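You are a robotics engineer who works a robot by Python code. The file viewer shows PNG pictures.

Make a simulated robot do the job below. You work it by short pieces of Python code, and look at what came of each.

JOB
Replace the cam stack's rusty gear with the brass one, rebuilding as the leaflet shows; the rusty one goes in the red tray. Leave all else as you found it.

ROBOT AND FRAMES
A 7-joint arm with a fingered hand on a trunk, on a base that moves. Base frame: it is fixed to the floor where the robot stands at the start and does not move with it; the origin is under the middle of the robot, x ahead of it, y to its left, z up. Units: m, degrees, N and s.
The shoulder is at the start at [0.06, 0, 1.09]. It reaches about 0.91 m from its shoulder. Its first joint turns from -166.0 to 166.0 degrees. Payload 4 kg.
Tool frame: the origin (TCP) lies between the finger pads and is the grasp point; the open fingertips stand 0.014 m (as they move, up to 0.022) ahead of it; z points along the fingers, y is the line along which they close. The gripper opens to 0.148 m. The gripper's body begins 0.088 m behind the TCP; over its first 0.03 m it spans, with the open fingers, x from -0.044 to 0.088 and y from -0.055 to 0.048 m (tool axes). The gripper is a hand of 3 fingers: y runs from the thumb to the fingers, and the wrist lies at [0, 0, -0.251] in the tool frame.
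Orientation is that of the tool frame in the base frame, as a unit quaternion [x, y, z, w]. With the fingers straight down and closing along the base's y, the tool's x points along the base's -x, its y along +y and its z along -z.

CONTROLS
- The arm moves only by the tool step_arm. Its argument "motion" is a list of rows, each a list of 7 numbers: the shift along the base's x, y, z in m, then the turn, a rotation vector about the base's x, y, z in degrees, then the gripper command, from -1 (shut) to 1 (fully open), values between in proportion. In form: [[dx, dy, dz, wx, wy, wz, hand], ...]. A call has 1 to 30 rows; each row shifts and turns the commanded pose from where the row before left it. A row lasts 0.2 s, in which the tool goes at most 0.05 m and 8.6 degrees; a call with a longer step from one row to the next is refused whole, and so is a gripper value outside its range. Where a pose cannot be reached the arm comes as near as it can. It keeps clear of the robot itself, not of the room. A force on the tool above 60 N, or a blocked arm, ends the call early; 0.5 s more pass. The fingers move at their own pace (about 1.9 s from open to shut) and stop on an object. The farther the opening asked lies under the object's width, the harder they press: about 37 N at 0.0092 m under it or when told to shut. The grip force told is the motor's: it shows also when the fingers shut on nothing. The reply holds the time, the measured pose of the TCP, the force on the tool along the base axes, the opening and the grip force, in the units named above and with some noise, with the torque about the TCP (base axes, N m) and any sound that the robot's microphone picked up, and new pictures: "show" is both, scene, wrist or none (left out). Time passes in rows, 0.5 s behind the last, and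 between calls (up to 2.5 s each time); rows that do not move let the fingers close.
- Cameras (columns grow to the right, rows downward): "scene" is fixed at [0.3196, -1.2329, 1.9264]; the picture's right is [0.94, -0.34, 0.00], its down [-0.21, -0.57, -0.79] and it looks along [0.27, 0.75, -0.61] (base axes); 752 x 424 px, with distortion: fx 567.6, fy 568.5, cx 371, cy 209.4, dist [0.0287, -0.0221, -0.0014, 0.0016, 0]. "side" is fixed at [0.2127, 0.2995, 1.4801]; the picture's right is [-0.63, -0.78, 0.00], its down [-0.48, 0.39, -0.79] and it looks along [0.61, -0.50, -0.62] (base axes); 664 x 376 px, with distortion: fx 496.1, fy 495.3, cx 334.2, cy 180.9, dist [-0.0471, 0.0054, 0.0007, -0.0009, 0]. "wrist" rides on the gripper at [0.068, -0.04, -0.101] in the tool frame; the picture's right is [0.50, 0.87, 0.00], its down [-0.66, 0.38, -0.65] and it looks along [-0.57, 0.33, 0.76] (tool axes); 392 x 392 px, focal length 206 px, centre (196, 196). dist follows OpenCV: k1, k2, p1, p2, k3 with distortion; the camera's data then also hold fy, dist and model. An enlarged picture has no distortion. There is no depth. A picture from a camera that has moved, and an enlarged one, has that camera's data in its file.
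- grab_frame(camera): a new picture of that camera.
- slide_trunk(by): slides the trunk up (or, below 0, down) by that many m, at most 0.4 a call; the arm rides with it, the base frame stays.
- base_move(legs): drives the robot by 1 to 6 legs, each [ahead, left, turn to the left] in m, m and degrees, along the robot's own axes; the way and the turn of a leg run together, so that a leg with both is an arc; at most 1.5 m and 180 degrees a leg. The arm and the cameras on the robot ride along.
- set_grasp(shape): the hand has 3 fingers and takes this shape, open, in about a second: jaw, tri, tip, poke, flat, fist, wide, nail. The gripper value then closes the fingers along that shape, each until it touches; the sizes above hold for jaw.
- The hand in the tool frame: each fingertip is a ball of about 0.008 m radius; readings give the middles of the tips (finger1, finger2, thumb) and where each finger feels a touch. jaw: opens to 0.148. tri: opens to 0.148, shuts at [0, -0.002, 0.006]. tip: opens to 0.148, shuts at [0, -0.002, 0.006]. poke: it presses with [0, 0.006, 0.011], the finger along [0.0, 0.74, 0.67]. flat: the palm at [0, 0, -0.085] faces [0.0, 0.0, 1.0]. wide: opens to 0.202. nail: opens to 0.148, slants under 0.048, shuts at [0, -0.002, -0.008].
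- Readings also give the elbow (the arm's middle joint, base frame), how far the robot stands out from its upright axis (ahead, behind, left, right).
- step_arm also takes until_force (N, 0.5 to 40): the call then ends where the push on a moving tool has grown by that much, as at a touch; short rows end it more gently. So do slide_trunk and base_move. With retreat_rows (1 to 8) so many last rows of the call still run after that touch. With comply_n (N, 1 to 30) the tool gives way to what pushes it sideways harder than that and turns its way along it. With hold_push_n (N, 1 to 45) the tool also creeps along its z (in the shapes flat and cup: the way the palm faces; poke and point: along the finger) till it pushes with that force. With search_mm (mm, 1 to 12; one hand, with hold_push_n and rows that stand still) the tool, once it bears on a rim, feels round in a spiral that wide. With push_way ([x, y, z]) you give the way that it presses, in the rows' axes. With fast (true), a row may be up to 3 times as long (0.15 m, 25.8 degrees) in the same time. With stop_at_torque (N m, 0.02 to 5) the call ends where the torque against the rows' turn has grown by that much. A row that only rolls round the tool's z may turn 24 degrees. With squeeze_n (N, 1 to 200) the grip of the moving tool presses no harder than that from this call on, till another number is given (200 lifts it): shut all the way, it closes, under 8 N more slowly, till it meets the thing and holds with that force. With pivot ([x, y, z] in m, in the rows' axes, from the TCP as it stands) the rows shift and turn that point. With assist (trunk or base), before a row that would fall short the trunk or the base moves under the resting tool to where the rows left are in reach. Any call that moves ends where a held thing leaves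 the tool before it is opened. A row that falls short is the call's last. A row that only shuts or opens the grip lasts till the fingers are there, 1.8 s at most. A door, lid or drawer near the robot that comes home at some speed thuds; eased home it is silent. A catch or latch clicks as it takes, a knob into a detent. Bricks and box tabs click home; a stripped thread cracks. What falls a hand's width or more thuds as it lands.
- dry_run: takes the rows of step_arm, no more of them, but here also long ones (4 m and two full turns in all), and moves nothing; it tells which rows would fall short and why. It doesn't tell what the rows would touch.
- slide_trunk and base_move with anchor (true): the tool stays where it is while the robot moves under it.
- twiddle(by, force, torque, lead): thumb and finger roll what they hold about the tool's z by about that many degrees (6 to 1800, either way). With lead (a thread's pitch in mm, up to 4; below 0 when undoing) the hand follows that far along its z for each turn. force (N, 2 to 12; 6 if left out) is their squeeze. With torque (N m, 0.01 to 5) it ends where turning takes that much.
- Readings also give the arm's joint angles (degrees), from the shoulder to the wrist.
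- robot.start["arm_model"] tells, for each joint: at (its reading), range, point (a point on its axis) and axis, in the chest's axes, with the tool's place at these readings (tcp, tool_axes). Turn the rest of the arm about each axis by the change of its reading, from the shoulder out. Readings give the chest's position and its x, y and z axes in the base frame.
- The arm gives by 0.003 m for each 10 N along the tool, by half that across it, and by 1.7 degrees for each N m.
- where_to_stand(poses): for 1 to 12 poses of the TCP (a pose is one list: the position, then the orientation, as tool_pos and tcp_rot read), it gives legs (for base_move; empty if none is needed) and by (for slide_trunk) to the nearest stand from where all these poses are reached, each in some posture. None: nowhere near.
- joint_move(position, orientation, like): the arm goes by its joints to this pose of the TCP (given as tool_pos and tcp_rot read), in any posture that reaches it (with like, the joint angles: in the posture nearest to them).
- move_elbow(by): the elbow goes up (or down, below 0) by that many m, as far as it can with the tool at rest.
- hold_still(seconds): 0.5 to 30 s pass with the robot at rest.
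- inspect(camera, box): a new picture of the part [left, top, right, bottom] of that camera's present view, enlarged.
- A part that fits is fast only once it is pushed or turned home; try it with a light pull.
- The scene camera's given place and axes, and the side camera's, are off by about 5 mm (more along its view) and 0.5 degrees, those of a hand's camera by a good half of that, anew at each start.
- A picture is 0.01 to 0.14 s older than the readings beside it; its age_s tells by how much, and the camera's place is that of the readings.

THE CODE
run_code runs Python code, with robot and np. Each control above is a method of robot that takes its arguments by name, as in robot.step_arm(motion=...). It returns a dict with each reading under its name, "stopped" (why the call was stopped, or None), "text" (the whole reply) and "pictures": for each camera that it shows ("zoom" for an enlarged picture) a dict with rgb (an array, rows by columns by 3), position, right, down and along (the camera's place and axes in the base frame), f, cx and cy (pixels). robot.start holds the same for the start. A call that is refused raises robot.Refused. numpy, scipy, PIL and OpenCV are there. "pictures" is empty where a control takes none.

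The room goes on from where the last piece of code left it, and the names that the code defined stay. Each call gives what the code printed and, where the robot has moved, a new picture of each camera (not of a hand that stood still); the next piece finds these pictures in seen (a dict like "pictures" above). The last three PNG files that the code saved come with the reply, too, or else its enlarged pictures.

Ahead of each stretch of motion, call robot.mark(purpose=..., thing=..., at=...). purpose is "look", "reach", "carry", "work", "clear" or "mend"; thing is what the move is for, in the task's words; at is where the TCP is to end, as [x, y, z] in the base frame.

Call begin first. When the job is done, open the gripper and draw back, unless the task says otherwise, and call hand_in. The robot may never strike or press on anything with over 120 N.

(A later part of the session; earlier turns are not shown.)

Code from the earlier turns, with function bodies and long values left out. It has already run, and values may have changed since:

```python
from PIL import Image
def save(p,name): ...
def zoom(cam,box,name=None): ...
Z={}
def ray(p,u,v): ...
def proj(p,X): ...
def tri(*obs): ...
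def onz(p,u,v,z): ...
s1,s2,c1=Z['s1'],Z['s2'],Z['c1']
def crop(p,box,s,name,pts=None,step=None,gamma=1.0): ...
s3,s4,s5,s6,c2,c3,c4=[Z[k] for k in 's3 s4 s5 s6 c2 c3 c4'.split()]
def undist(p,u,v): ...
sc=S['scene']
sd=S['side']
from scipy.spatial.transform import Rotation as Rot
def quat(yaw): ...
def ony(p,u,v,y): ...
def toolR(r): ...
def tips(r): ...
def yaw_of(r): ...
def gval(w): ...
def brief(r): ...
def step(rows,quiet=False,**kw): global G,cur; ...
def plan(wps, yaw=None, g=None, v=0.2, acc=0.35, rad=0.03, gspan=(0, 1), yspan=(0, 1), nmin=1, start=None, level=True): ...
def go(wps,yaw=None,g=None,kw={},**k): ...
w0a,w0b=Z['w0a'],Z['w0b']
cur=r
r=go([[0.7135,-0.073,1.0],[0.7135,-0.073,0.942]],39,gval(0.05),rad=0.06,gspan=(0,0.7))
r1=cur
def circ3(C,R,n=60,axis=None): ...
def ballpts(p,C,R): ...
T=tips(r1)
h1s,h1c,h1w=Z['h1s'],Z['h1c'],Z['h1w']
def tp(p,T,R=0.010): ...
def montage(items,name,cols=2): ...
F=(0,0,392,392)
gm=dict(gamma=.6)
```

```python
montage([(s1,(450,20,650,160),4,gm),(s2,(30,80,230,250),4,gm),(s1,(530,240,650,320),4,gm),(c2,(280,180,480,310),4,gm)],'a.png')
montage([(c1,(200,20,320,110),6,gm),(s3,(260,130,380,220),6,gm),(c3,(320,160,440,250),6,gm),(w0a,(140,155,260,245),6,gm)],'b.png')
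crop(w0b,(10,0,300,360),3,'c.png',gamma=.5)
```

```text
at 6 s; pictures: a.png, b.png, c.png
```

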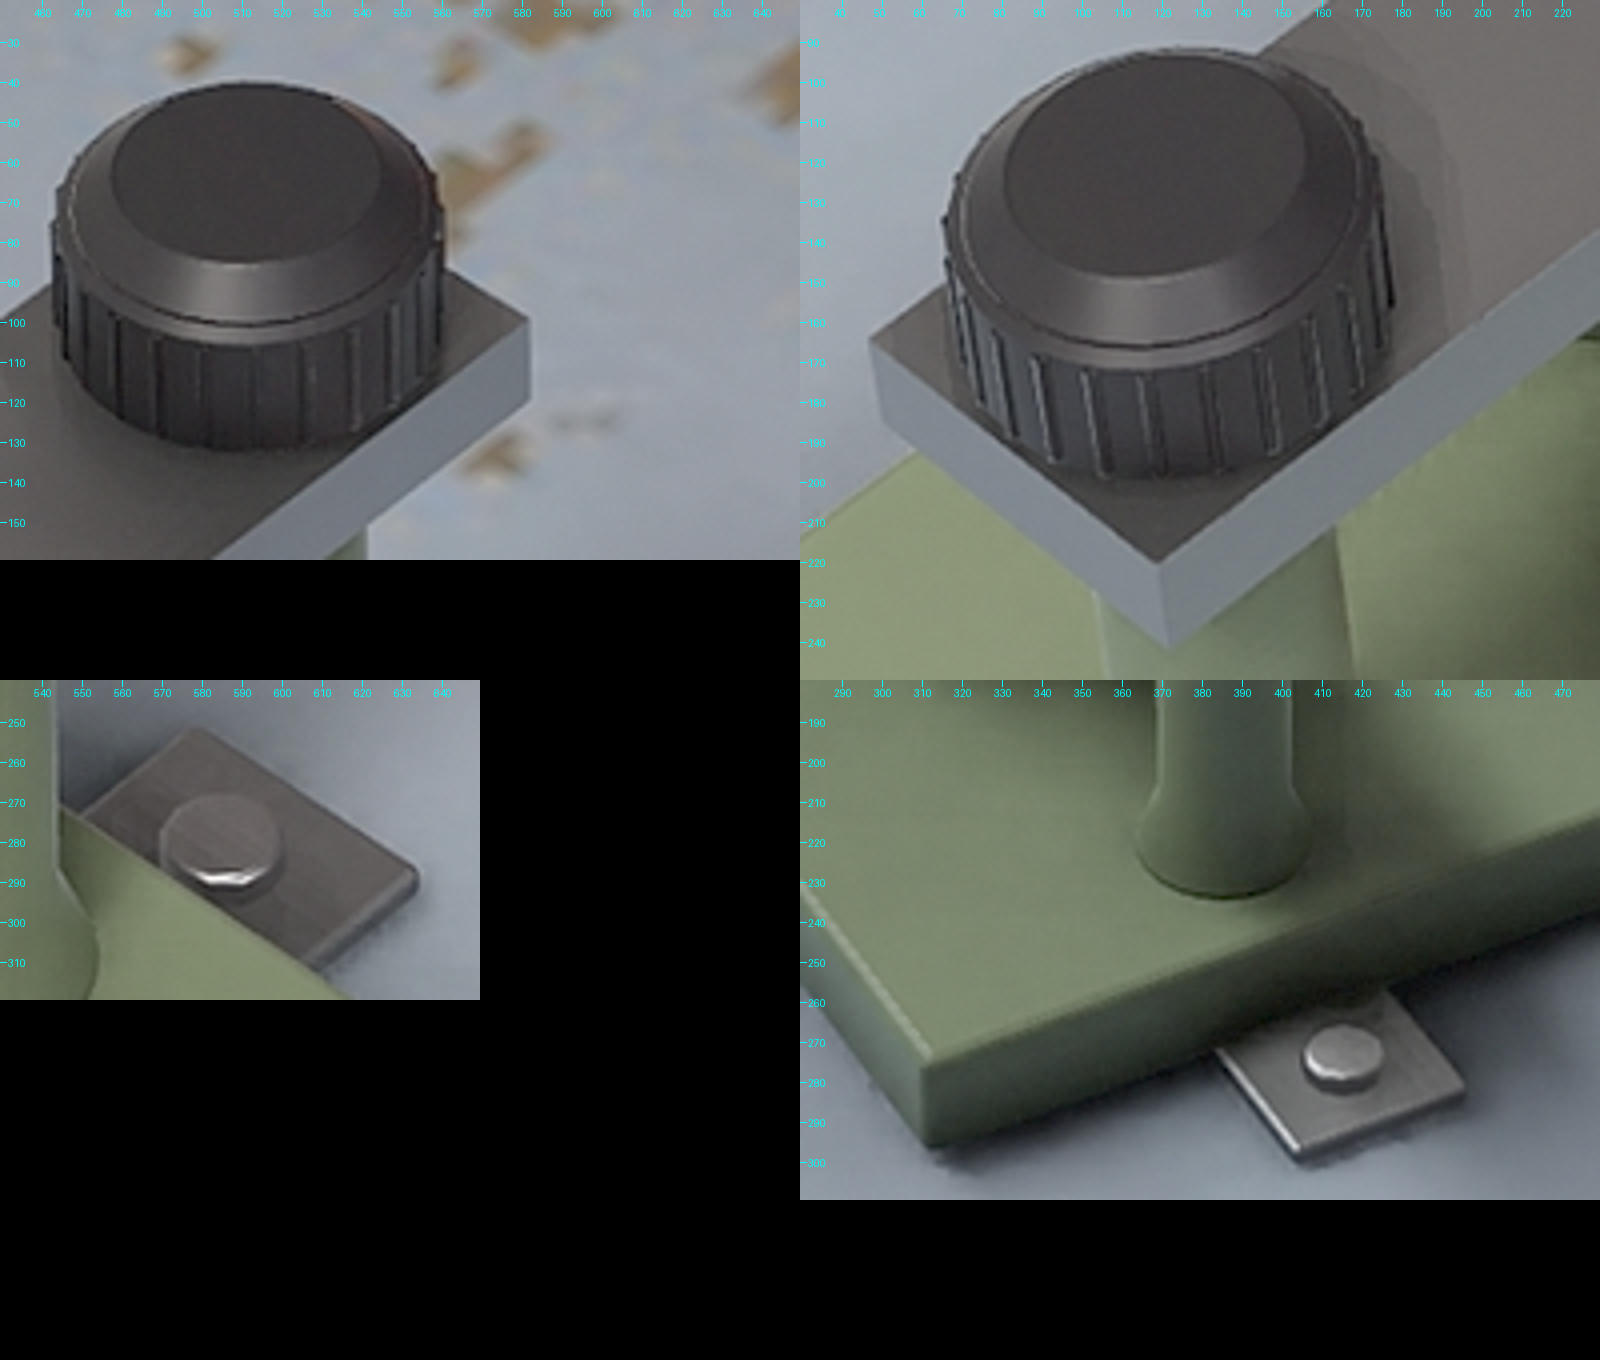

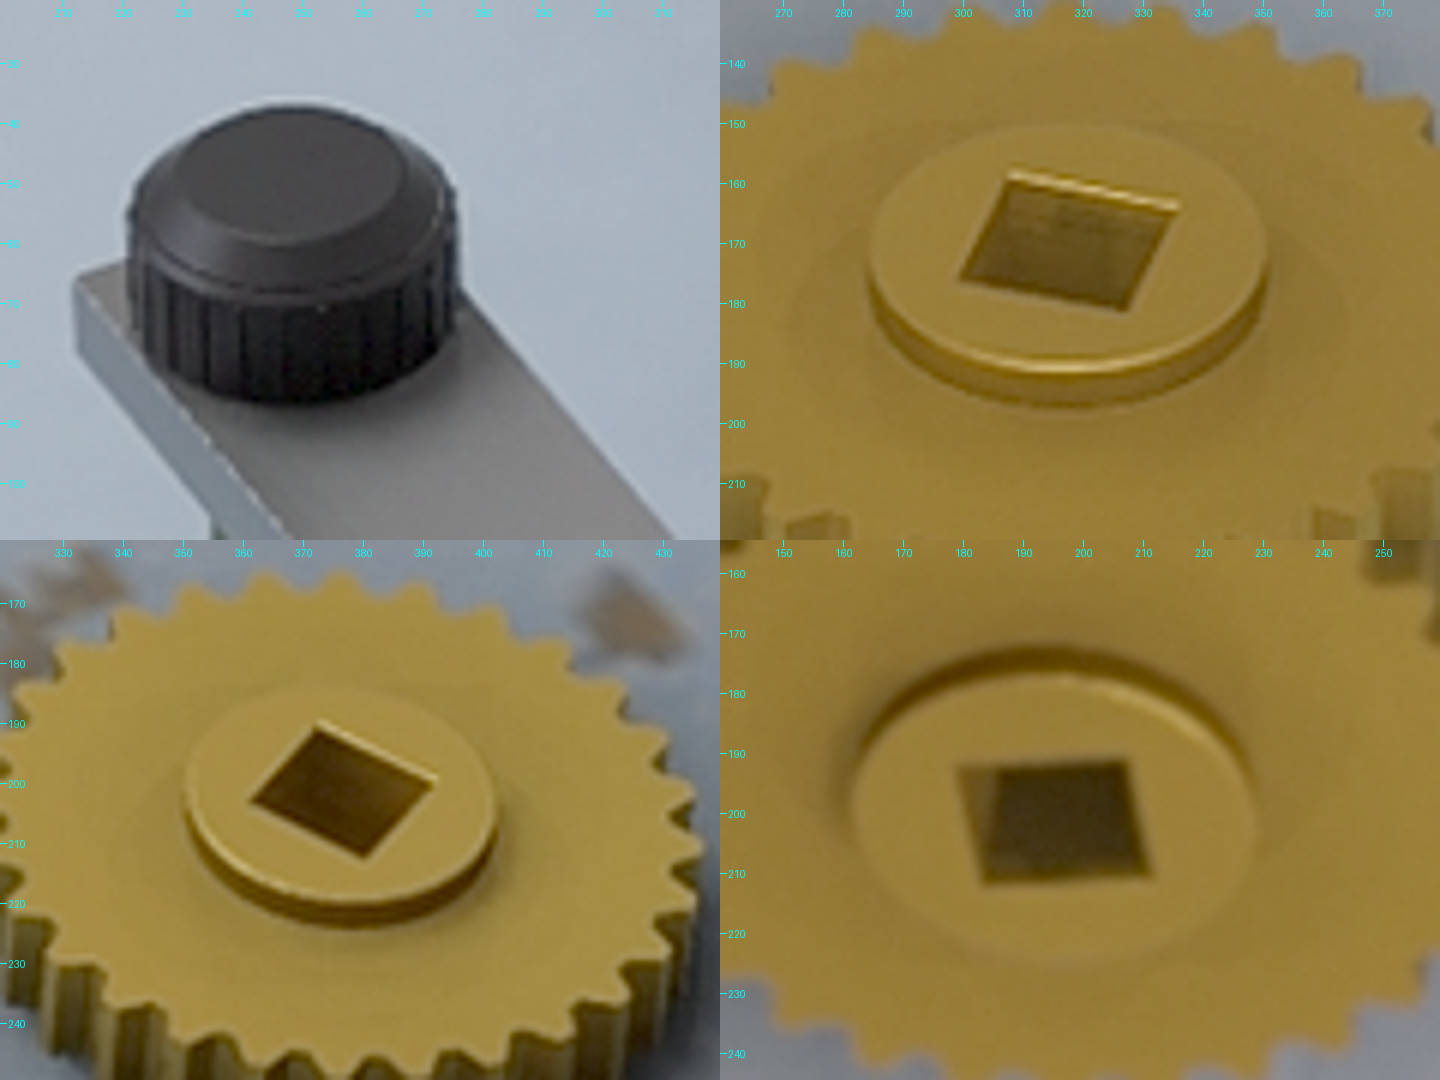

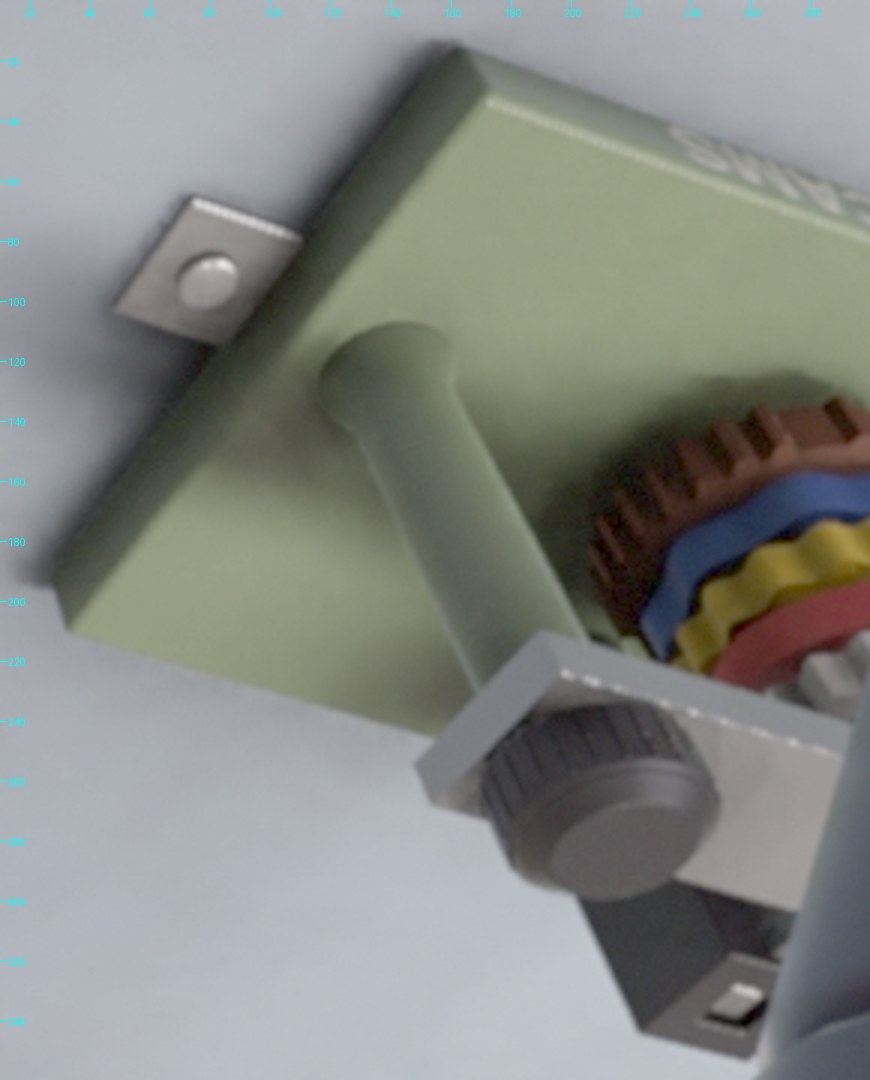

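```python
from scipy.optimize import least_squares
def camname(p):
    if np.allclose(p['position'],sd['position'],atol=1e-3): return 'side'
    if np.allclose(p['position'],sc['position'],atol=1e-3): return 'scene'
    return 'wrist'
CAL={'side':np.zeros(6),'scene':np.zeros(6),'wrist':np.zeros(6)}
def fix(p,cal=None):
    c=(cal or CAL)[camname(p)]
    A=np.array([p['right'],p['down'],p['along']],float).T
    U,_,V=np.linalg.svd(A);A=U@V
    B=A@Rot.from_rotvec(c[3:]).as_matrix()
    q=dict(p);q['position']=np.array(p['position'])+A@c[:3];q['right'],q['down'],q['along']=B.T
    return q
OBS={
'knobR':[('s1',511,62.3),('c1',385,209.5),('h1w2',202.5,266),('w0b',216,282.7)],
'knobL':[('s2',118.3,120.5),('c1',248.3,47.8),('h1w3',261.5,343)],
'shaft':[('s1',328.8,232.5),('c1',314.5,147.8),('h1w3',111.5,91)],
'b_mm_t':[('s1',581.7,98.8),('c1',372.5,262),('h1w2',245,59.5),('w0b',196.8,222.5)],
'b_mm_b':[('s1',582,118.8),('c1',373,273.3),('h1w2',242.5,34.5),('w0b',190,209.5)],
'b_pm_t':[('c1',424.8,242),('h1w2',51,168.5),('w0b',154,267)],
'b_mp_t':[('s2',119,220.3),('c1',212,65.5),('h1w3',324.5,296.5)],
'tab':[('s1',584.5,277.8),('c2',415.5,271.3),('h1w4',122.5,128.5),('w0b',78.7,94)],
'plate':[('c2',312,274),('h1w4',342,71),('w0b',171.5,33)],
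'brass':[('s3',317.5,169.7),('c3',376.5,201),('w0a',195.3,201.5)],
'foll':[('s1',215.7,188),('c1',398,141.3),('w0b',255,334.5)],
'spot':[('s3',209,174),('c3',425,173),('w0a',209,256)],
'spotT':[('s5',93,99),('c4',645,145)],
}
# pins: (picture, reading, finger, joint, side, u, v)
PINS=[('h1s',r1,1,'m',1,118,123.5),('h1s',r1,1,'d',1,162,208.5),('h1s',r1,0,'m',-1,456.5,171),('h1s',r1,0,'d',-1,429,247.5),('h1s',r1,2,'d',-1,385.5,51.5),
('h1c',r1,0,'m',1,282.5,204.5),('h1c',r1,0,'d',1,302.5,252.5),('h1c',r1,2,'M',-1,487.5,208),('h1c',r1,2,'d',-1,454.5,244.5),
('h1w5',r1,2,'d',-1,355.3,67.3),('h1w5',r1,2,'M',-1,116.5,120),('h1w6',r1,0,'d',1,82,97.5),('h1w6',r1,0,'m',1,246,187.5)]
def pinpos(r,i,j,s,q):
    T=tips(r)[i];C=np.array(r['tool_pos']);up=-toolR(r)[:,2]
    e=T-C;e-=up*(e@up);e/=np.linalg.norm(e);n=np.cross(up,e)
    a,b,w={'d':q[0:3],'m':q[3:6],'M':[q[3],q[4],q[6]]}[j]
    return T+a*e+b*up+s*w*n
def bundle(extra=None):
    names=list(OBS);wp=sorted({tuple(np.round(Z[o[0]]['position'],4)) for n in names for o in OBS[n] if camname(Z[o[0]])=='wrist'})
    X0=[tri(*[(Z[k],u,v) for k,u,v in OBS[n]])[0] for n in names]
    x0=np.r_[np.zeros(18),[.012,.012,.009,.028,.035,.011,.012],np.ravel(X0),np.zeros(6*len(wp))]
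    def un(x):
        return {'side':x[:6],'scene':x[6:12],'wrist':x[12:18]},x[18:25],dict(zip(names,x[25:25+3*len(names)].reshape(-1,3))),x[25+3*len(names):].reshape(-1,6)
    def res(x):
        cal,q,P,W=un(x);out=[]
        for c,(a,b) in dict(side=(.004,.006),scene=(.004,.006),wrist=(.0025,.004)).items(): out+=list(cal[c][:3]/a)+list(cal[c][3:]/b)
        for w in W: out+=list(w[:3]/.0004)+list(w[3:]/.0015)
        def cam(k):
            p=Z[k]
            if camname(p)=='wrist':
                key=tuple(np.round(p['position'],4));c=dict(cal);c['wrist']=cal['wrist']+(W[wp.index(key)] if key in wp else 0);return fix(p,c)
            return fix(p,cal)
        for n in names:
            for k,u,v in OBS[n]: out+=list((proj(cam(k),P[n])-[u,v])/(2.0 if n[:4] in('spot','plat') else 1.0))
        for k,r,i,j,s,u,v in PINS:
            p=fix(Z[k],cal);X=pinpos(r,i,j,s,q);out+=list((proj(p,X)-[u,v])/(p['f']/np.linalg.norm(X-p['position'])*0.0005))
        if extra: out+=extra(cal,q,P)
        return np.array(out)
    s=least_squares(res,x0,x_scale=0.001,loss='soft_l1')
    cov=np.linalg.inv(s.jac.T@s.jac)
    cal,q,P,W=un(s.x);sg=un(np.sqrt(np.diag(cov)))[2]
    print('cost',s.cost,len(s.fun),'max',np.abs(s.fun).max());print(cal,q)
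    for n in names: print(n,P[n],sg[n])
    return cal,q,P,s
cal,q,P,s=bundle()
print(np.round(s.fun,1))
```

```text
cost 53.53086335613616 140 max 8.98728374027317
{'side': array([-0.0002, -0.0024,  0.0042,  0.0005,  0.0007, -0.0025]), 'scene': array([ 0.    , -0.0019,  0.0006,  0.0025, -0.0006, -0.0018]), 'wrist': array([ 0.003 ,  0.0036,  0.0043,  0.0002, -0.0012,  0.0028])} [0.0137 0.0188 0.008  0.025  0.052  0.0105 0.0108]
knobR [ 0.7121 -0.0726  0.9177] [0.0005 0.0004 0.0044]
knobL [0.6894 0.0693 0.9174] [0.0006 0.0007 0.0045]
shaft [ 0.7009 -0.0018  0.9049] [0.0005 0.0005 0.0045]
b_mm_t [ 0.7006 -0.0883  0.9028] [0.0005 0.0004 0.0044]
b_mm_b [ 0.7007 -0.0884  0.8952] [0.0005 0.0004 0.0045]
b_pm_t [ 0.7277 -0.0843  0.9033] [0.0006 0.0006 0.0045]
b_mp_t [0.6737 0.0807 0.9026] [0.0006 0.0008 0.0045]
tab [ 0.7169 -0.102   0.8083] [0.0006 0.0006 0.0047]
plate [ 0.6666 -0.0968  0.8183] [0.0007 0.0008 0.0048]
brass [ 0.8756 -0.2231  0.8157] [0.001  0.0009 0.005 ]
foll [0.7461 0.0056 0.8912] [0.0006 0.0006 0.0046]
spot [ 0.912  -0.2014  0.8025] [0.0013 0.001  0.0051]
spotT [ 1.0179 -0.4106  0.8028] [0.0018 0.0016 0.0055]
[-0.1 -0.6  1.1  0.1  0.1 -0.4  0.  -0.5  0.2  0.4 -0.1 -0.3  1.2  1.4
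  1.7  0.  -0.3  0.7 -0.2 -0.  -0.3  0.1 -0.1  0.2 -0.1  0.2  0.4 -0.1
 -0.1  0.   0.4  0.1 -0.2  1.  -0.4  0.3  0.8 -0.3  0.4  0.3 -0.6  0.2
 -0.5  0.4 -0.4 -0.2  0.4 -0.1  0.3 -0.3  0.1  0.4 -0.1 -0.9 -0.1 -0.2
  0.1  0.2 -0.3 -0.4 -0.1  0.2  0.2  0.  -0.5 -0.3 -0.   0.3  0.3  0.
 -0.8  0.8 -0.3 -0.3 -0.3 -0.2  0.1 -0.4  0.  -0.2  0.2  0.4  0.1  0.1
  0.2  0.  -0.1 -0.3 -0.3 -0.   0.4 -0.5 -0.2  0.1 -0.3 -0.1 -0.3 -0.
  0.2  0.2  0.7  0.1  0.4  0.3 -0.2 -0.3 -0.  -0.3 -0.1 -0.6  0.2  0.2
  0.2 -0.2 -1.6  1.4  0.1 -0.   0.  -0.4  0.2 -2.1  0.8  1.  -0.4 -0.9
  0.9 -1.4 -3.9  0.1  8.2  9.  -7.6 -7.2  4.2  0.9 -1.1  2.7  3.1 -0.9]
at 6 s; pictures: none, as the robot has not moved
```

```python
TIPO=[('h1s',r1,1,206,226),('h1s',r1,0,414,257),('h1s',r1,2,351,116),('h1c',r1,0,319.5,262.5),('h1c',r1,2,451.5,264.5),('h1c',r1,1,389.5,193),('h1w',r1,2,50,148),('h1w',r1,0,307,150),('h1w',r1,1,183,307)]
def pinpos(r,i,abw,s):
    T=tips(r)[i];C=np.array(r['tool_pos']);up=-toolR(r)[:,2]
    e=T-C;e-=up*(e@up);e/=np.linalg.norm(e);n=np.cross(up,e)
    return T+abw[0]*e+abw[1]*up+s*abw[2]*n
def bundle(extra=None,verbose=True):
    names=list(OBS);wp=sorted({tuple(np.round(Z[o[0]]['position'],4)) for n in names for o in OBS[n] if camname(Z[o[0]])=='wrist'})
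    X0=[tri(*[(Z[k],u,v) for k,u,v in OBS[n]])[0] for n in names]
    x0=np.r_[np.zeros(18),[.012,.012,.009,.028,.035,.011]*2,[0,0],np.ravel(X0),np.zeros(6*len(wp))]
    def un(x):
        return {'side':x[:6],'scene':x[6:12],'wrist':x[12:18]},x[18:32],dict(zip(names,x[32:32+3*len(names)].reshape(-1,3))),x[32+3*len(names):].reshape(-1,6)
    def res(x):
        cal,q,P,W=un(x);out=[]
        for c,(a,b) in dict(side=(.004,.006),scene=(.004,.006),wrist=(.0025,.004)).items(): out+=list(cal[c][:3]/a)+list(cal[c][3:]/b)
        for w in W: out+=list(w[:3]/.0004)+list(w[3:]/.0015)
        out+=[q[13]/0.001]
        def cam(k):
            p=Z[k]
            if camname(p)=='wrist':
                key=tuple(np.round(p['position'],4));c=dict(cal);c['wrist']=cal['wrist']+(W[wp.index(key)] if key in wp else 0);return fix(p,c)
            return fix(p,cal)
        for n in names:
            for k,u,v in OBS[n]: out+=list((proj(cam(k),P[n])-[u,v])/(2.0 if n[:4] in('spot','plat') else 1.0))
        if extra: out+=extra(cal,q,P)
        for k,r,i,j,s,u,v in PINS:
            o=(6 if i==2 else 0)+(0 if j=='d' else 3)
            p=fix(Z[k],cal);X=pinpos(r,i,q[o:o+3],s);out+=list((proj(p,X)-[u,v])/(p['f']/np.linalg.norm(X-p['position'])*0.0005))
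        for k,r,i,u,v in TIPO:
            p=fix(Z[k],cal);X=pinpos(r,i,[q[12],q[13],0],0);out+=list((proj(p,X)-[u,v])/(p['f']/np.linalg.norm(X-p['position'])*0.0008))
        return np.array(out)
    s=least_squares(res,x0,x_scale=0.001,loss='soft_l1')
    cov=np.linalg.pinv(s.jac.T@s.jac)
    cal,q,P,W=un(s.x);sg=un(np.sqrt(np.diag(cov)))[2]
    print('cost',s.cost,len(s.fun),'max',np.abs(s.fun).max());print(cal,q)
    if verbose:
        for n in names: print(n,P[n],sg[n])
    return cal,q,P,s
cal,q,P,s=bundle()
print(np.round(s.fun[-44:],1).reshape(-1,2).tolist())
```

```text
cost 14.970379923434571 159 max 2.402864770614367
{'side': array([ 0.0014, -0.0014,  0.0034, -0.0004, -0.0015, -0.0046]), 'scene': array([ 0.0013, -0.0012,  0.0009,  0.0019, -0.0017, -0.0032]), 'wrist': array([ 0.0031,  0.0026,  0.006 ,  0.0009, -0.0002,  0.0013])} [0.0145 0.0166 0.0086 0.0242 0.0485 0.009  0.009  0.0209 0.0085 0.0263
 0.0497 0.0096 0.0021 0.0001]
knobR [ 0.7119 -0.0722  0.9154] [0.0003 0.0003 0.0011]
knobL [0.6889 0.0698 0.915 ] [0.0005 0.0006 0.0012]
shaft [ 0.7005 -0.0014  0.9025] [0.0004 0.0005 0.0012]
b_mm_t [ 0.7004 -0.0881  0.9006] [0.0003 0.0003 0.0012]
b_mm_b [ 0.7005 -0.0881  0.893 ] [0.0003 0.0004 0.0012]
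b_pm_t [ 0.7275 -0.0839  0.901 ] [0.0005 0.0006 0.0014]
b_mp_t [0.6732 0.0812 0.9001] [0.0005 0.0007 0.0012]
tab [ 0.7167 -0.1018  0.8058] [0.0005 0.0005 0.0013]
plate [ 0.6664 -0.0967  0.816 ] [0.0006 0.0007 0.0018]
brass [ 0.8759 -0.2225  0.8133] [0.0009 0.0007 0.0015]
foll [0.7458 0.0062 0.8888] [0.0005 0.0005 0.0012]
spot [ 0.9123 -0.2006  0.7999] [0.0012 0.0009 0.0018]
spotT [ 1.0188 -0.4098  0.8003] [0.0017 0.0014 0.0022]
[[-0.1, 1.0], [-0.7, 0.7], [0.6, -0.5], [0.5, -0.9], [0.1, 0.1], [0.4, -0.7], [0.7, -0.0], [-0.1, 0.2], [0.1, 0.0], [-0.0, 0.1], [-0.1, 0.2], [-0.2, -0.1], [-0.1, -0.4], [-1.7, 0.1], [0.8, -0.8], [0.4, 1.5], [0.1, -0.4], [-0.5, 0.3], [-0.3, 0.6], [0.0, 0.8], [0.9, 0.3], [0.5, -0.1]]
at 6 s; pictures: none, as the robot has not moved
```

```python
CAL.update(cal)
KR=np.array([0.7119,-0.0722]);KL=np.array([0.6889,0.0698]);SH=np.array([0.7005,-0.0014])
r=go([[*KR,0.916]],39,gval(0.036),nmin=4)
print(r['fingertips'])
```

```text
t 7.4 pos [ 0.7127 -0.0721  0.9165] yaw 38.79 tilt [-0.22 -0.08] F [0.6, 0.9, -0.2] T [-0.02, -0.01, -0.02] w 0.0373 gf 0.1 stop None | joints allow a turn about the tool's z of: [330.0, -110.0]
[[0.0243, 0.013, 0.0071], [-0.0239, 0.0145, 0.0065], [-0.0002, -0.0262, 0.0046]]
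at 7 s; pictures: scene, wrist, side
```

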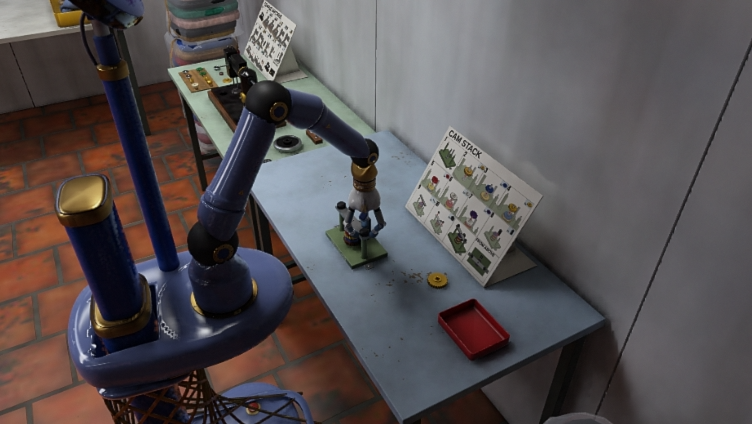

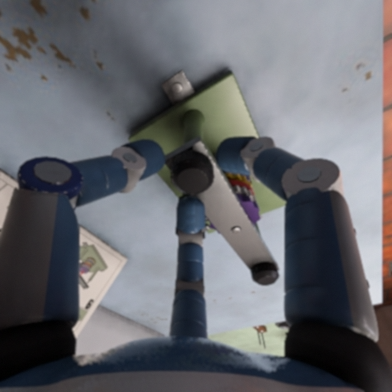

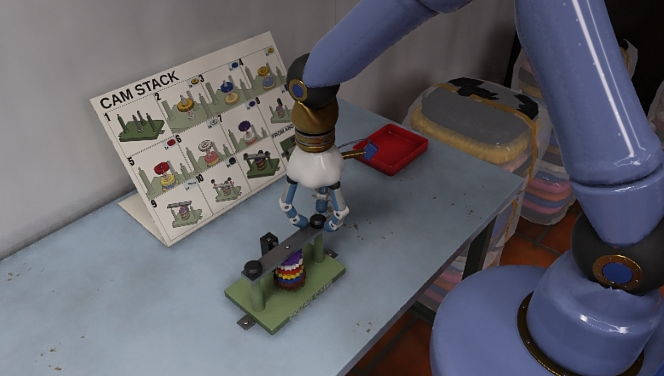

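```python
r=step([[0,0,0,0,0,0,-1]],squeeze_n=20)
print(r['text'])
Z['g1s']=zoom('side',[265,185,375,247],'a.png')
Z['g1c']=zoom('scene',[300,185,425,255],'b.png')
Z['g1w']=zoom('wrist',[141,128,241,228],'c.png')
rg1=cur
```

```text
t 9.3 pos [ 0.7125 -0.072   0.917 ] yaw 38.90 tilt [-0.07 -0.15] F [-1.6, -1.0, 0.4] T [0.03, 0.01, 0.03] w 0.0212 gf 19.5 stop None | mean force: [-0.51, -0.38, 0.33] | touch: [[0.012, 0.0091, 0.0049], [-0.0121, 0.0052, 0.0053], [-0.0009, -0.0114, 0.005]] | joints allow a turn about the tool's z of: [330.0, -110.0]
t: 9.3
tool_pos: [0.7125, -0.072, 0.917]
tcp_rot: [-0.333, 0.943, -0.001, -0.001]
wrist_force: [-1.6, -1.0, 0.4]
mean force: [-0.51, -0.38, 0.33]
torque: [0.03, 0.01, 0.03]
width: 0.0212
gripper_force: 19.5
shape: tri
fingertips: [[0.0174, 0.0078, 0.0048], [-0.016, 0.009, 0.005], [-0.0002, -0.0161, 0.0056]]
touch: [[0.012, 0.0091, 0.0049], [-0.0121, 0.0052, 0.0053], [-0.0009, -0.0114, 0.005]]
joint angles: [-17.9, 25.3, -0.6, 111.6, 0.2, 43.2, -111.7]
elbow: [0.4772, -0.1439, 1.3787]
joints allow a turn about the tool's z of: [330.0, -110.0]
trunk travel left (down, up): [-0.525, 0.065]
robot x, y, heading: [0.2446, -0.1992, 0.0]
stands out: [0.519, 0.315, 0.328, 0.287]
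chest position: [0.2483, -0.1984, 1.0895]
chest axes: [[1.0, -0.0001, -0.0001], [0.0001, 1.0, 0.0], [0.0001, 0.0, 1.0]]
at 9 s; pictures: scene, wrist, side, a.png, b.png, c.png
```

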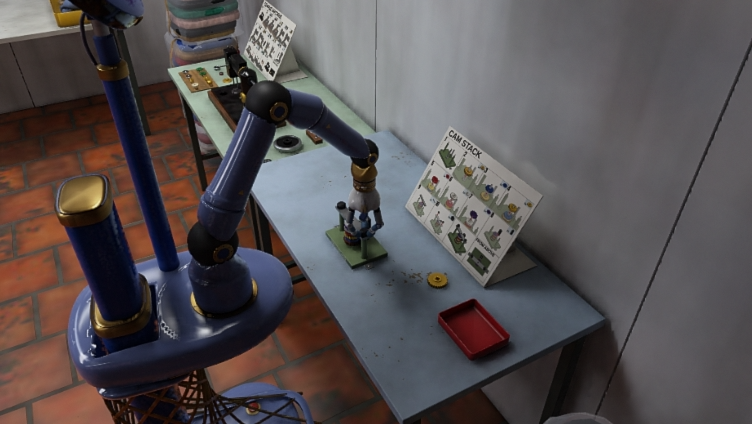

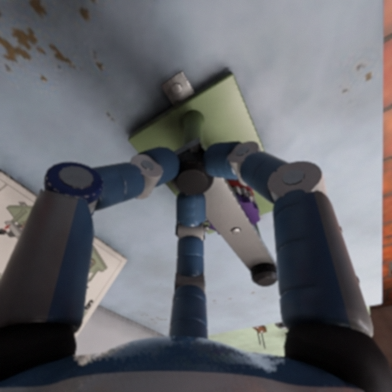

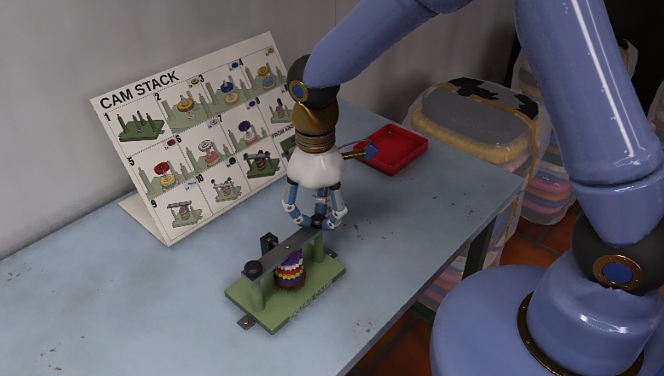

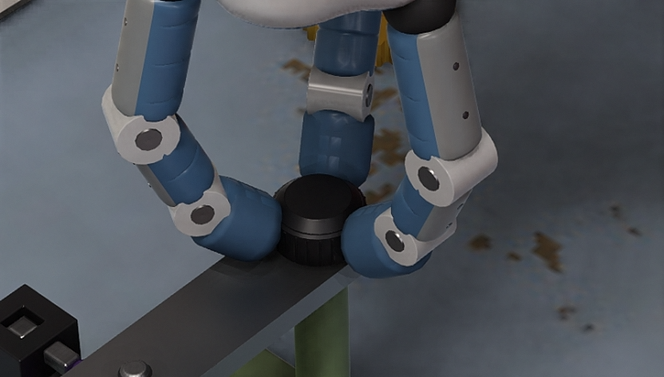

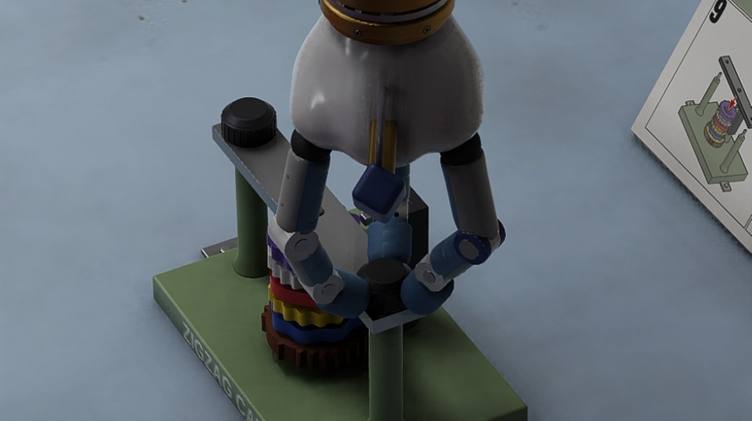

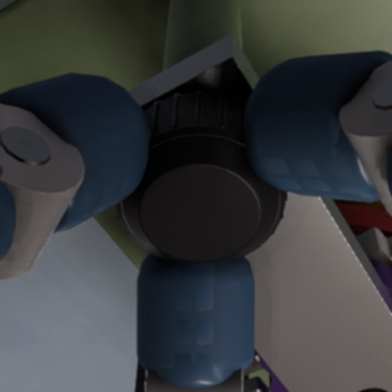

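```python
robot.mark(purpose="work",thing="right knob",at=[0.7125,-0.072,0.937])
r=step([[0,0,0.002,0,0,0,-1]]*2+[[0,0,0.004,0,0,0,-1]]*4,until_force=16)
print(r['text'])
p=zoom('side',[265,175,375,237],'a.png');Z['g2s']=p
p=zoom('scene',[300,185,425,255],'b.png');Z['g2c']=p
Z['g2w']=zoom('wrist',[141,128,241,228],'c.png')
```

```text
t 10.9 pos [ 0.7123 -0.0717  0.9308] yaw 38.90 tilt [ 0.15 -0.07] F [0.7, -0.8, -0.4] T [0.02, 0.0, -0.02] w 0.0073 gf 0.1 stop stopped in row 6: the held thing left the tool; the commanded pose is now the measured one | joints allow a turn about the tool's z of: [330.0, -110.0] | stopped in row 6: the held thing left the tool; the commanded pose is now the measured one
t: 10.9
tool_pos: [0.7123, -0.0717, 0.9308]
tcp_rot: [-0.333, 0.943, -0.001, 0.001]
wrist_force: [0.7, -0.8, -0.4]
torque: [0.02, 0.0, -0.02]
width: 0.0073
gripper_force: 0.1
shape: tri
fingertips: [[0.0092, 0.005, 0.0064], [-0.0088, 0.0044, 0.0049], [0.0003, -0.0113, 0.006]]
joint angles: [-17.8, 23.6, -0.4, 111.1, 0.1, 45.2, -111.5]
elbow: [0.4682, -0.1468, 1.385]
joints allow a turn about the tool's z of: [330.0, -110.0]
trunk travel left (down, up): [-0.525, 0.065]
robot x, y, heading: [0.2446, -0.1992, 0.0]
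stands out: [0.517, 0.315, 0.328, 0.287]
chest position: [0.2484, -0.1983, 1.0895]
chest axes: [[1.0, -0.0001, 0.0], [0.0001, 1.0, -0.0001], [0.0, 0.0001, 1.0]]
stopped in row 6: the held thing left the tool; the commanded pose is now the measured one
at 11 s; pictures: scene, wrist, side, a.png, b.png, c.png
```

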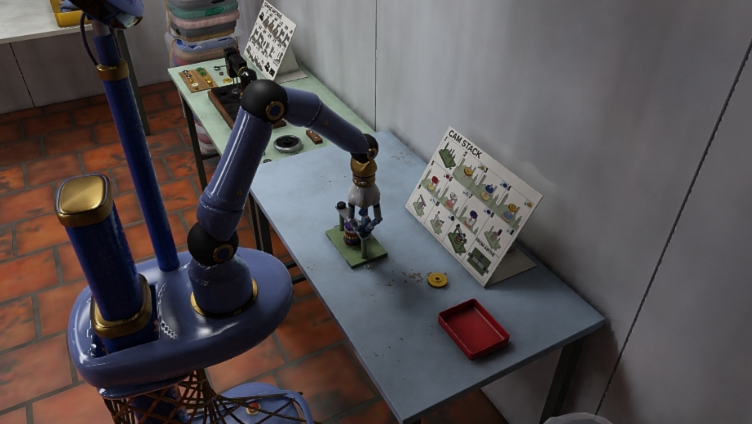

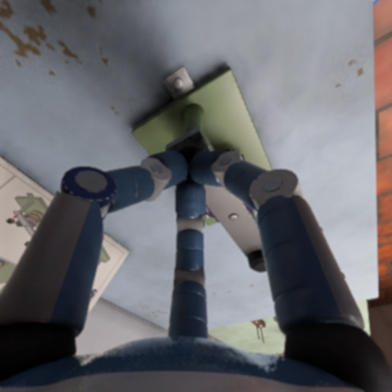

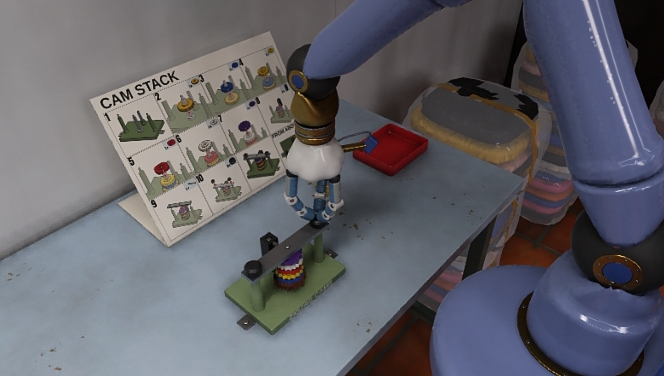

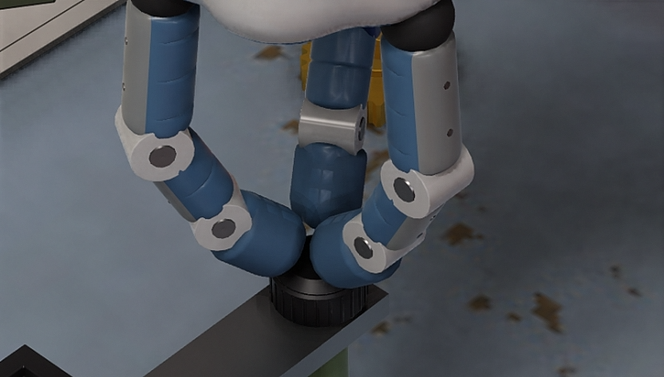

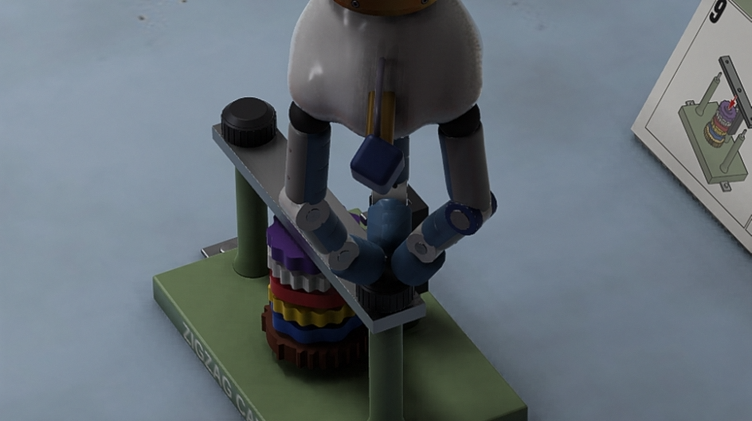

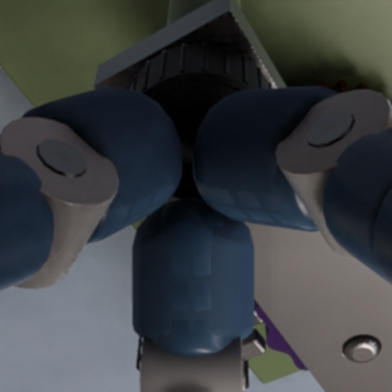

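```python
T=tips(rg1);print(T)
def pins_all(r):
    out=[]
    for i in range(3):
        for o in (0,3):
            for s_ in (-1,1): out.append(pinpos(r,i,q[(6 if i==2 else 0)+o:][:3],s_))
    return np.array(out)
g1s,g1w=fix(Z['g1s']),fix(Z['g1w'])
kn=np.vstack([circ3([*KR,0.9154],0.0094),circ3([*KR,0.9005],0.0135),circ3([*KR,0.911],0.0135)])
crop(g1s,(160,90,460,300),4,'a.png',pts=np.vstack([tp(g1s,T,0.008),proj(g1s,pins_all(rg1)),proj(g1s,kn)]),gamma=.5)
crop(g1w,(0,0,392,392),3,'b.png',pts=np.vstack([tp(g1w,T,0.008),proj(g1w,pins_all(rg1)),proj(g1w,kn)]),gamma=.5)
montage([(Z['h1s'],(250,220,400,340),5,dict(gamma=.5)),(Z['g2s'],(250,220,400,340),5,dict(gamma=.5))],'c.png')
```

```text
[[ 0.6941 -0.0769  0.9122]
 [ 0.7193 -0.055   0.9119]
 [ 0.7228 -0.0844  0.9114]]
at 11 s; pictures: a.png, b.png, c.png
```

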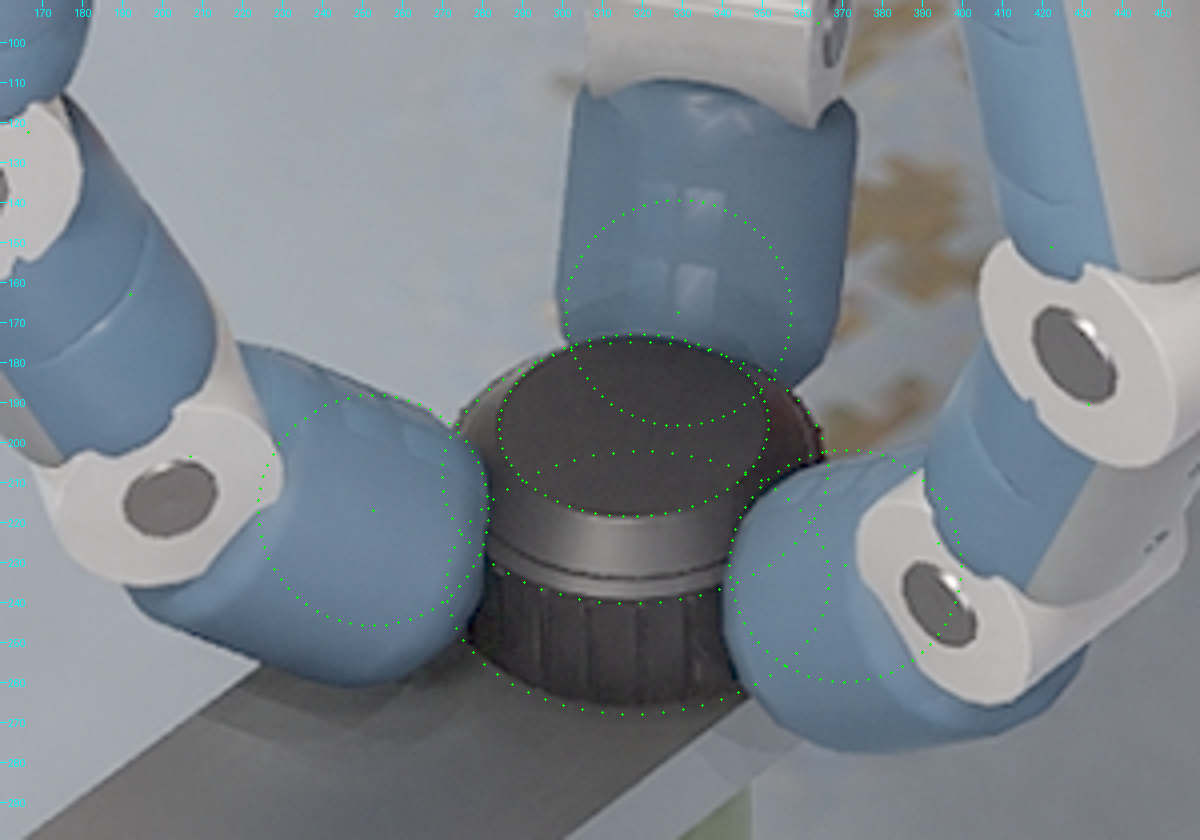

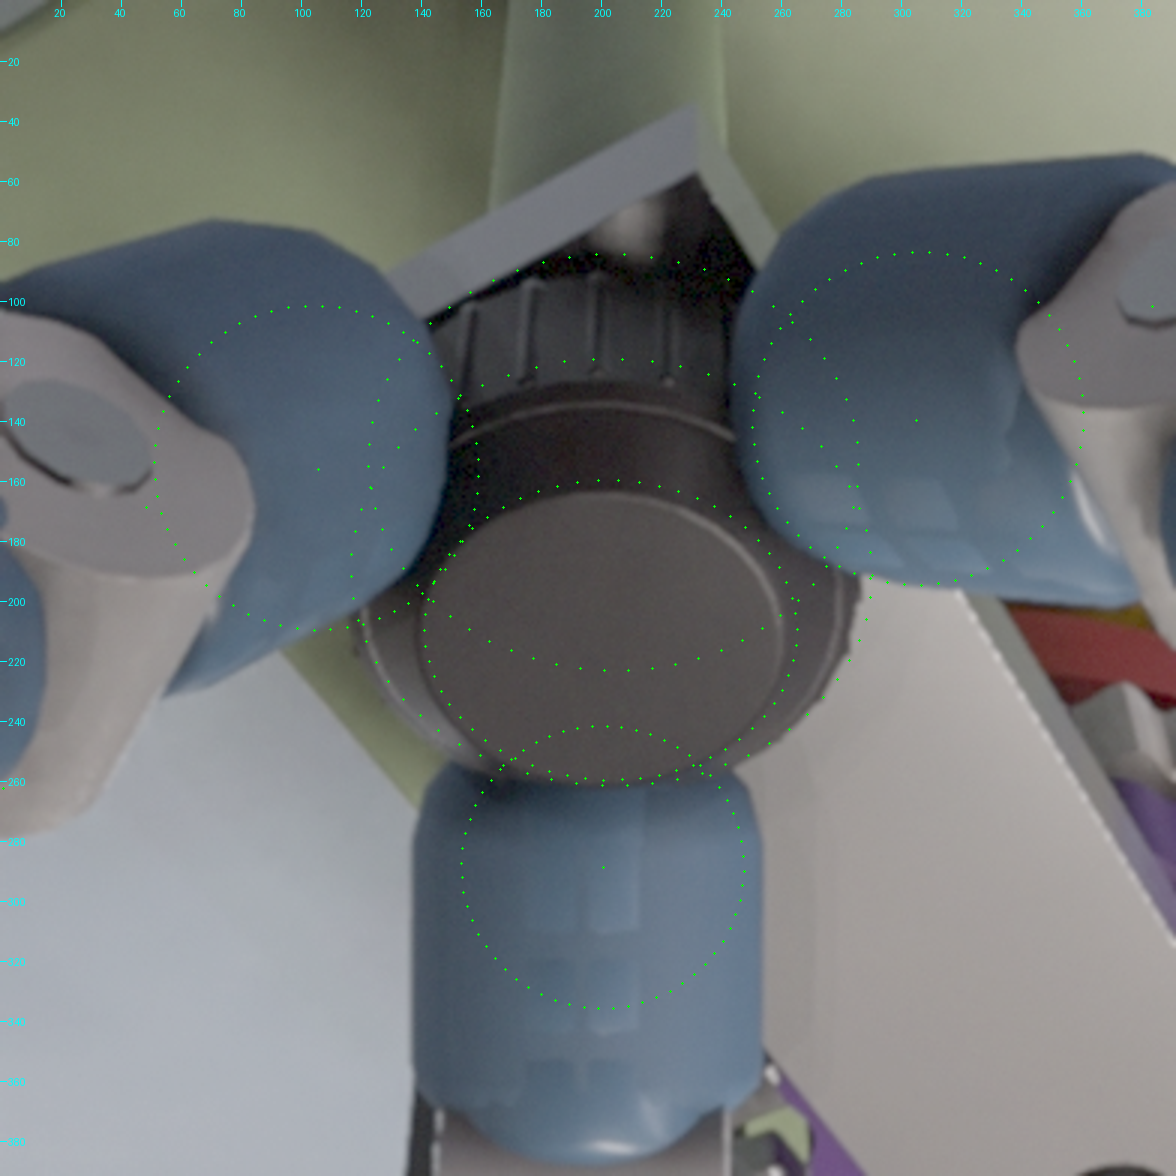

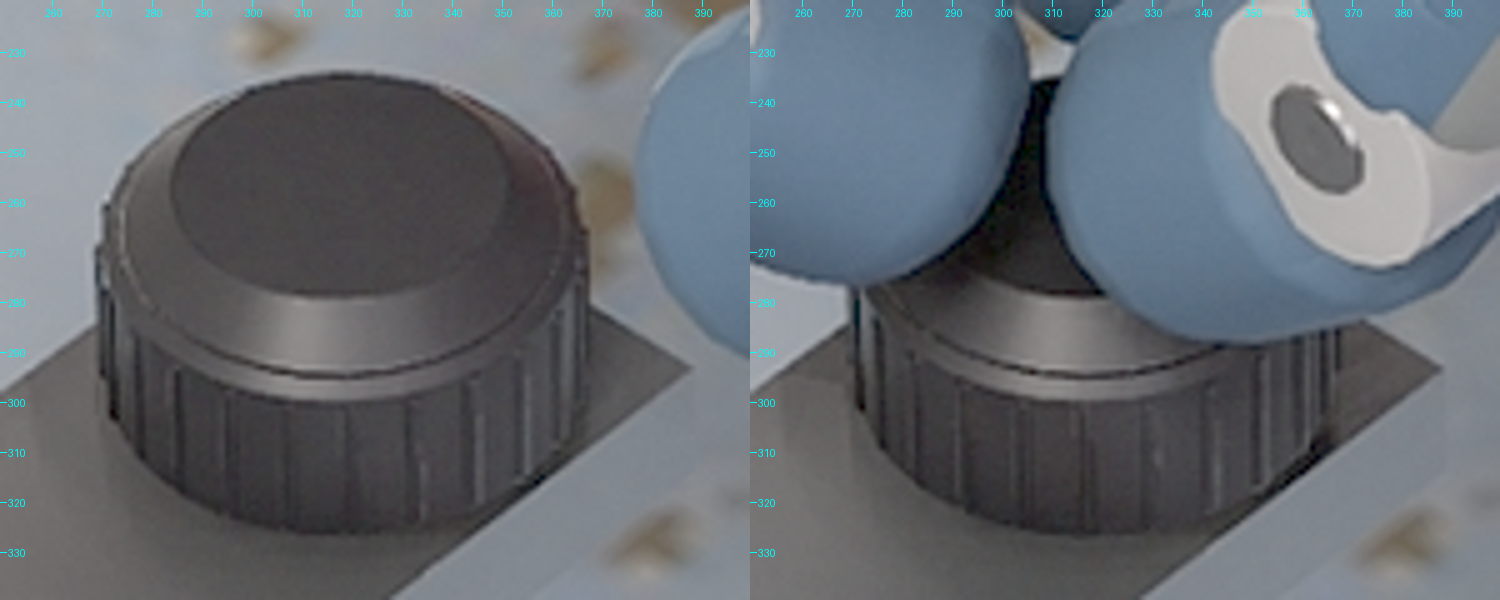

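```python
robot.mark(purpose="mend",thing="right knob",at=[0.712,-0.072,0.914])
p0=np.array(cur['tool_pos']);d=np.array([*KR,0.9137])-p0
gw=gval(0.036)
rows=[[0,0,0,0,0,0,gval(0.02)],[0,0,0,0,0,0,gw]]+[[*(d*f),0,0,0,gw] for f in (0.15,0.35,0.35,0.15)]
r=step(rows);print(r['fingertips'])
r=step([[0,0,0,0,0,0,-1]],squeeze_n=37);print(r['fingertips'])
Z['g3s']=zoom('side',[265,185,375,247],'a.png')
```

```text
t 13.3 pos [ 0.713  -0.0719  0.9148] yaw 38.90 tilt [ 0.25 -0.03] F [0.2, 0.9, 3.5] T [0.11, -0.02, -0.01] w 0.0362 gf 0.2 stop None | touch: [None, [-0.0201, 0.0139, 0.0148], None] | joints allow a turn about the tool's z of: [330.0, -110.0]
[[0.0221, 0.0127, 0.0057], [-0.0216, 0.0128, 0.0053], [0.0002, -0.0263, 0.0067]]
t 15.0 pos [ 0.7126 -0.072   0.9146] yaw 38.79 tilt [ 0.29 -0.14] F [1.8, -0.7, 1.1] T [-0.07, -0.11, -0.02] w 0.0213 gf 36.8 stop None | mean force: [0.43, 0.25, 3.19] | touch: [[0.0118, 0.0081, 0.0054], [-0.0108, 0.0076, 0.0048], [-0.0014, -0.013, 0.0093]] | joints allow a turn about the tool's z of: [330.0, -110.0]
[[0.0154, 0.0098, 0.0048], [-0.0148, 0.0104, 0.0031], [-0.0003, -0.0149, 0.0044]]
at 15 s; pictures: scene, wrist, side, a.png
```

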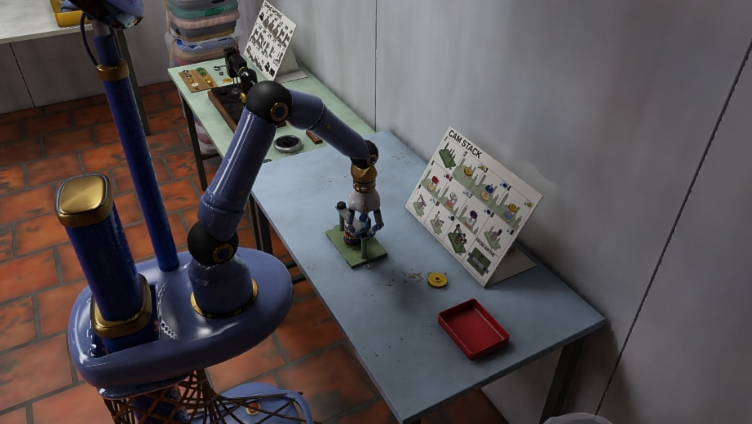

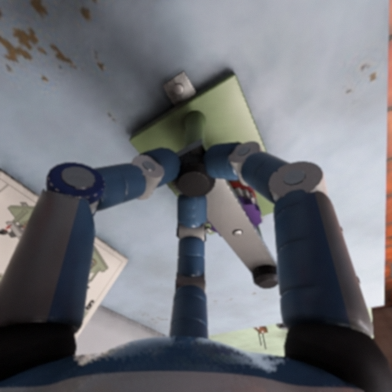

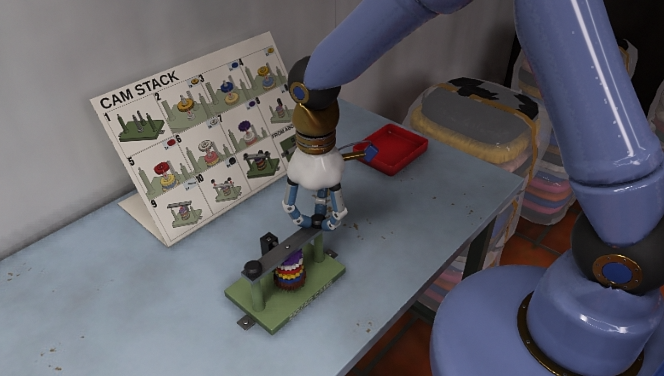

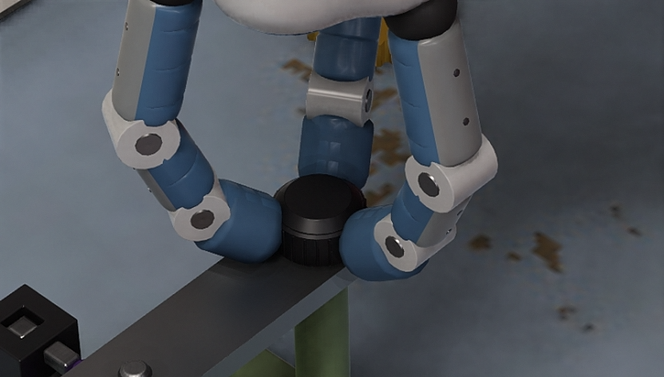

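```python
robot.mark(purpose="work",thing="right knob",at=[0.7125,-0.072,0.937])
r=step([[0,0,0.0015,0,0,0,-1]]*3);print(r['fingertips'])
Z['g4s']=zoom('side',[265,185,375,247],'a.png')
```

```text
t 15.8 pos [ 0.7126 -0.0727  0.9146] yaw 38.90 tilt [ 0.18 -0.18] F [1.5, -2.8, -6.2] T [-0.09, -0.1, -0.06] w 0.0213 gf 36.8 stop None | touch: [[0.0122, 0.0083, 0.0049], [-0.0117, 0.0069, 0.0053], [-0.0021, -0.0121, 0.0071]] | joints allow a turn about the tool's z of: [330.0, -110.0]
[[0.0154, 0.0098, 0.0048], [-0.0153, 0.0085, 0.0053], [-0.0003, -0.0149, 0.0044]]
at 16 s; pictures: scene, wrist, side, a.png
```

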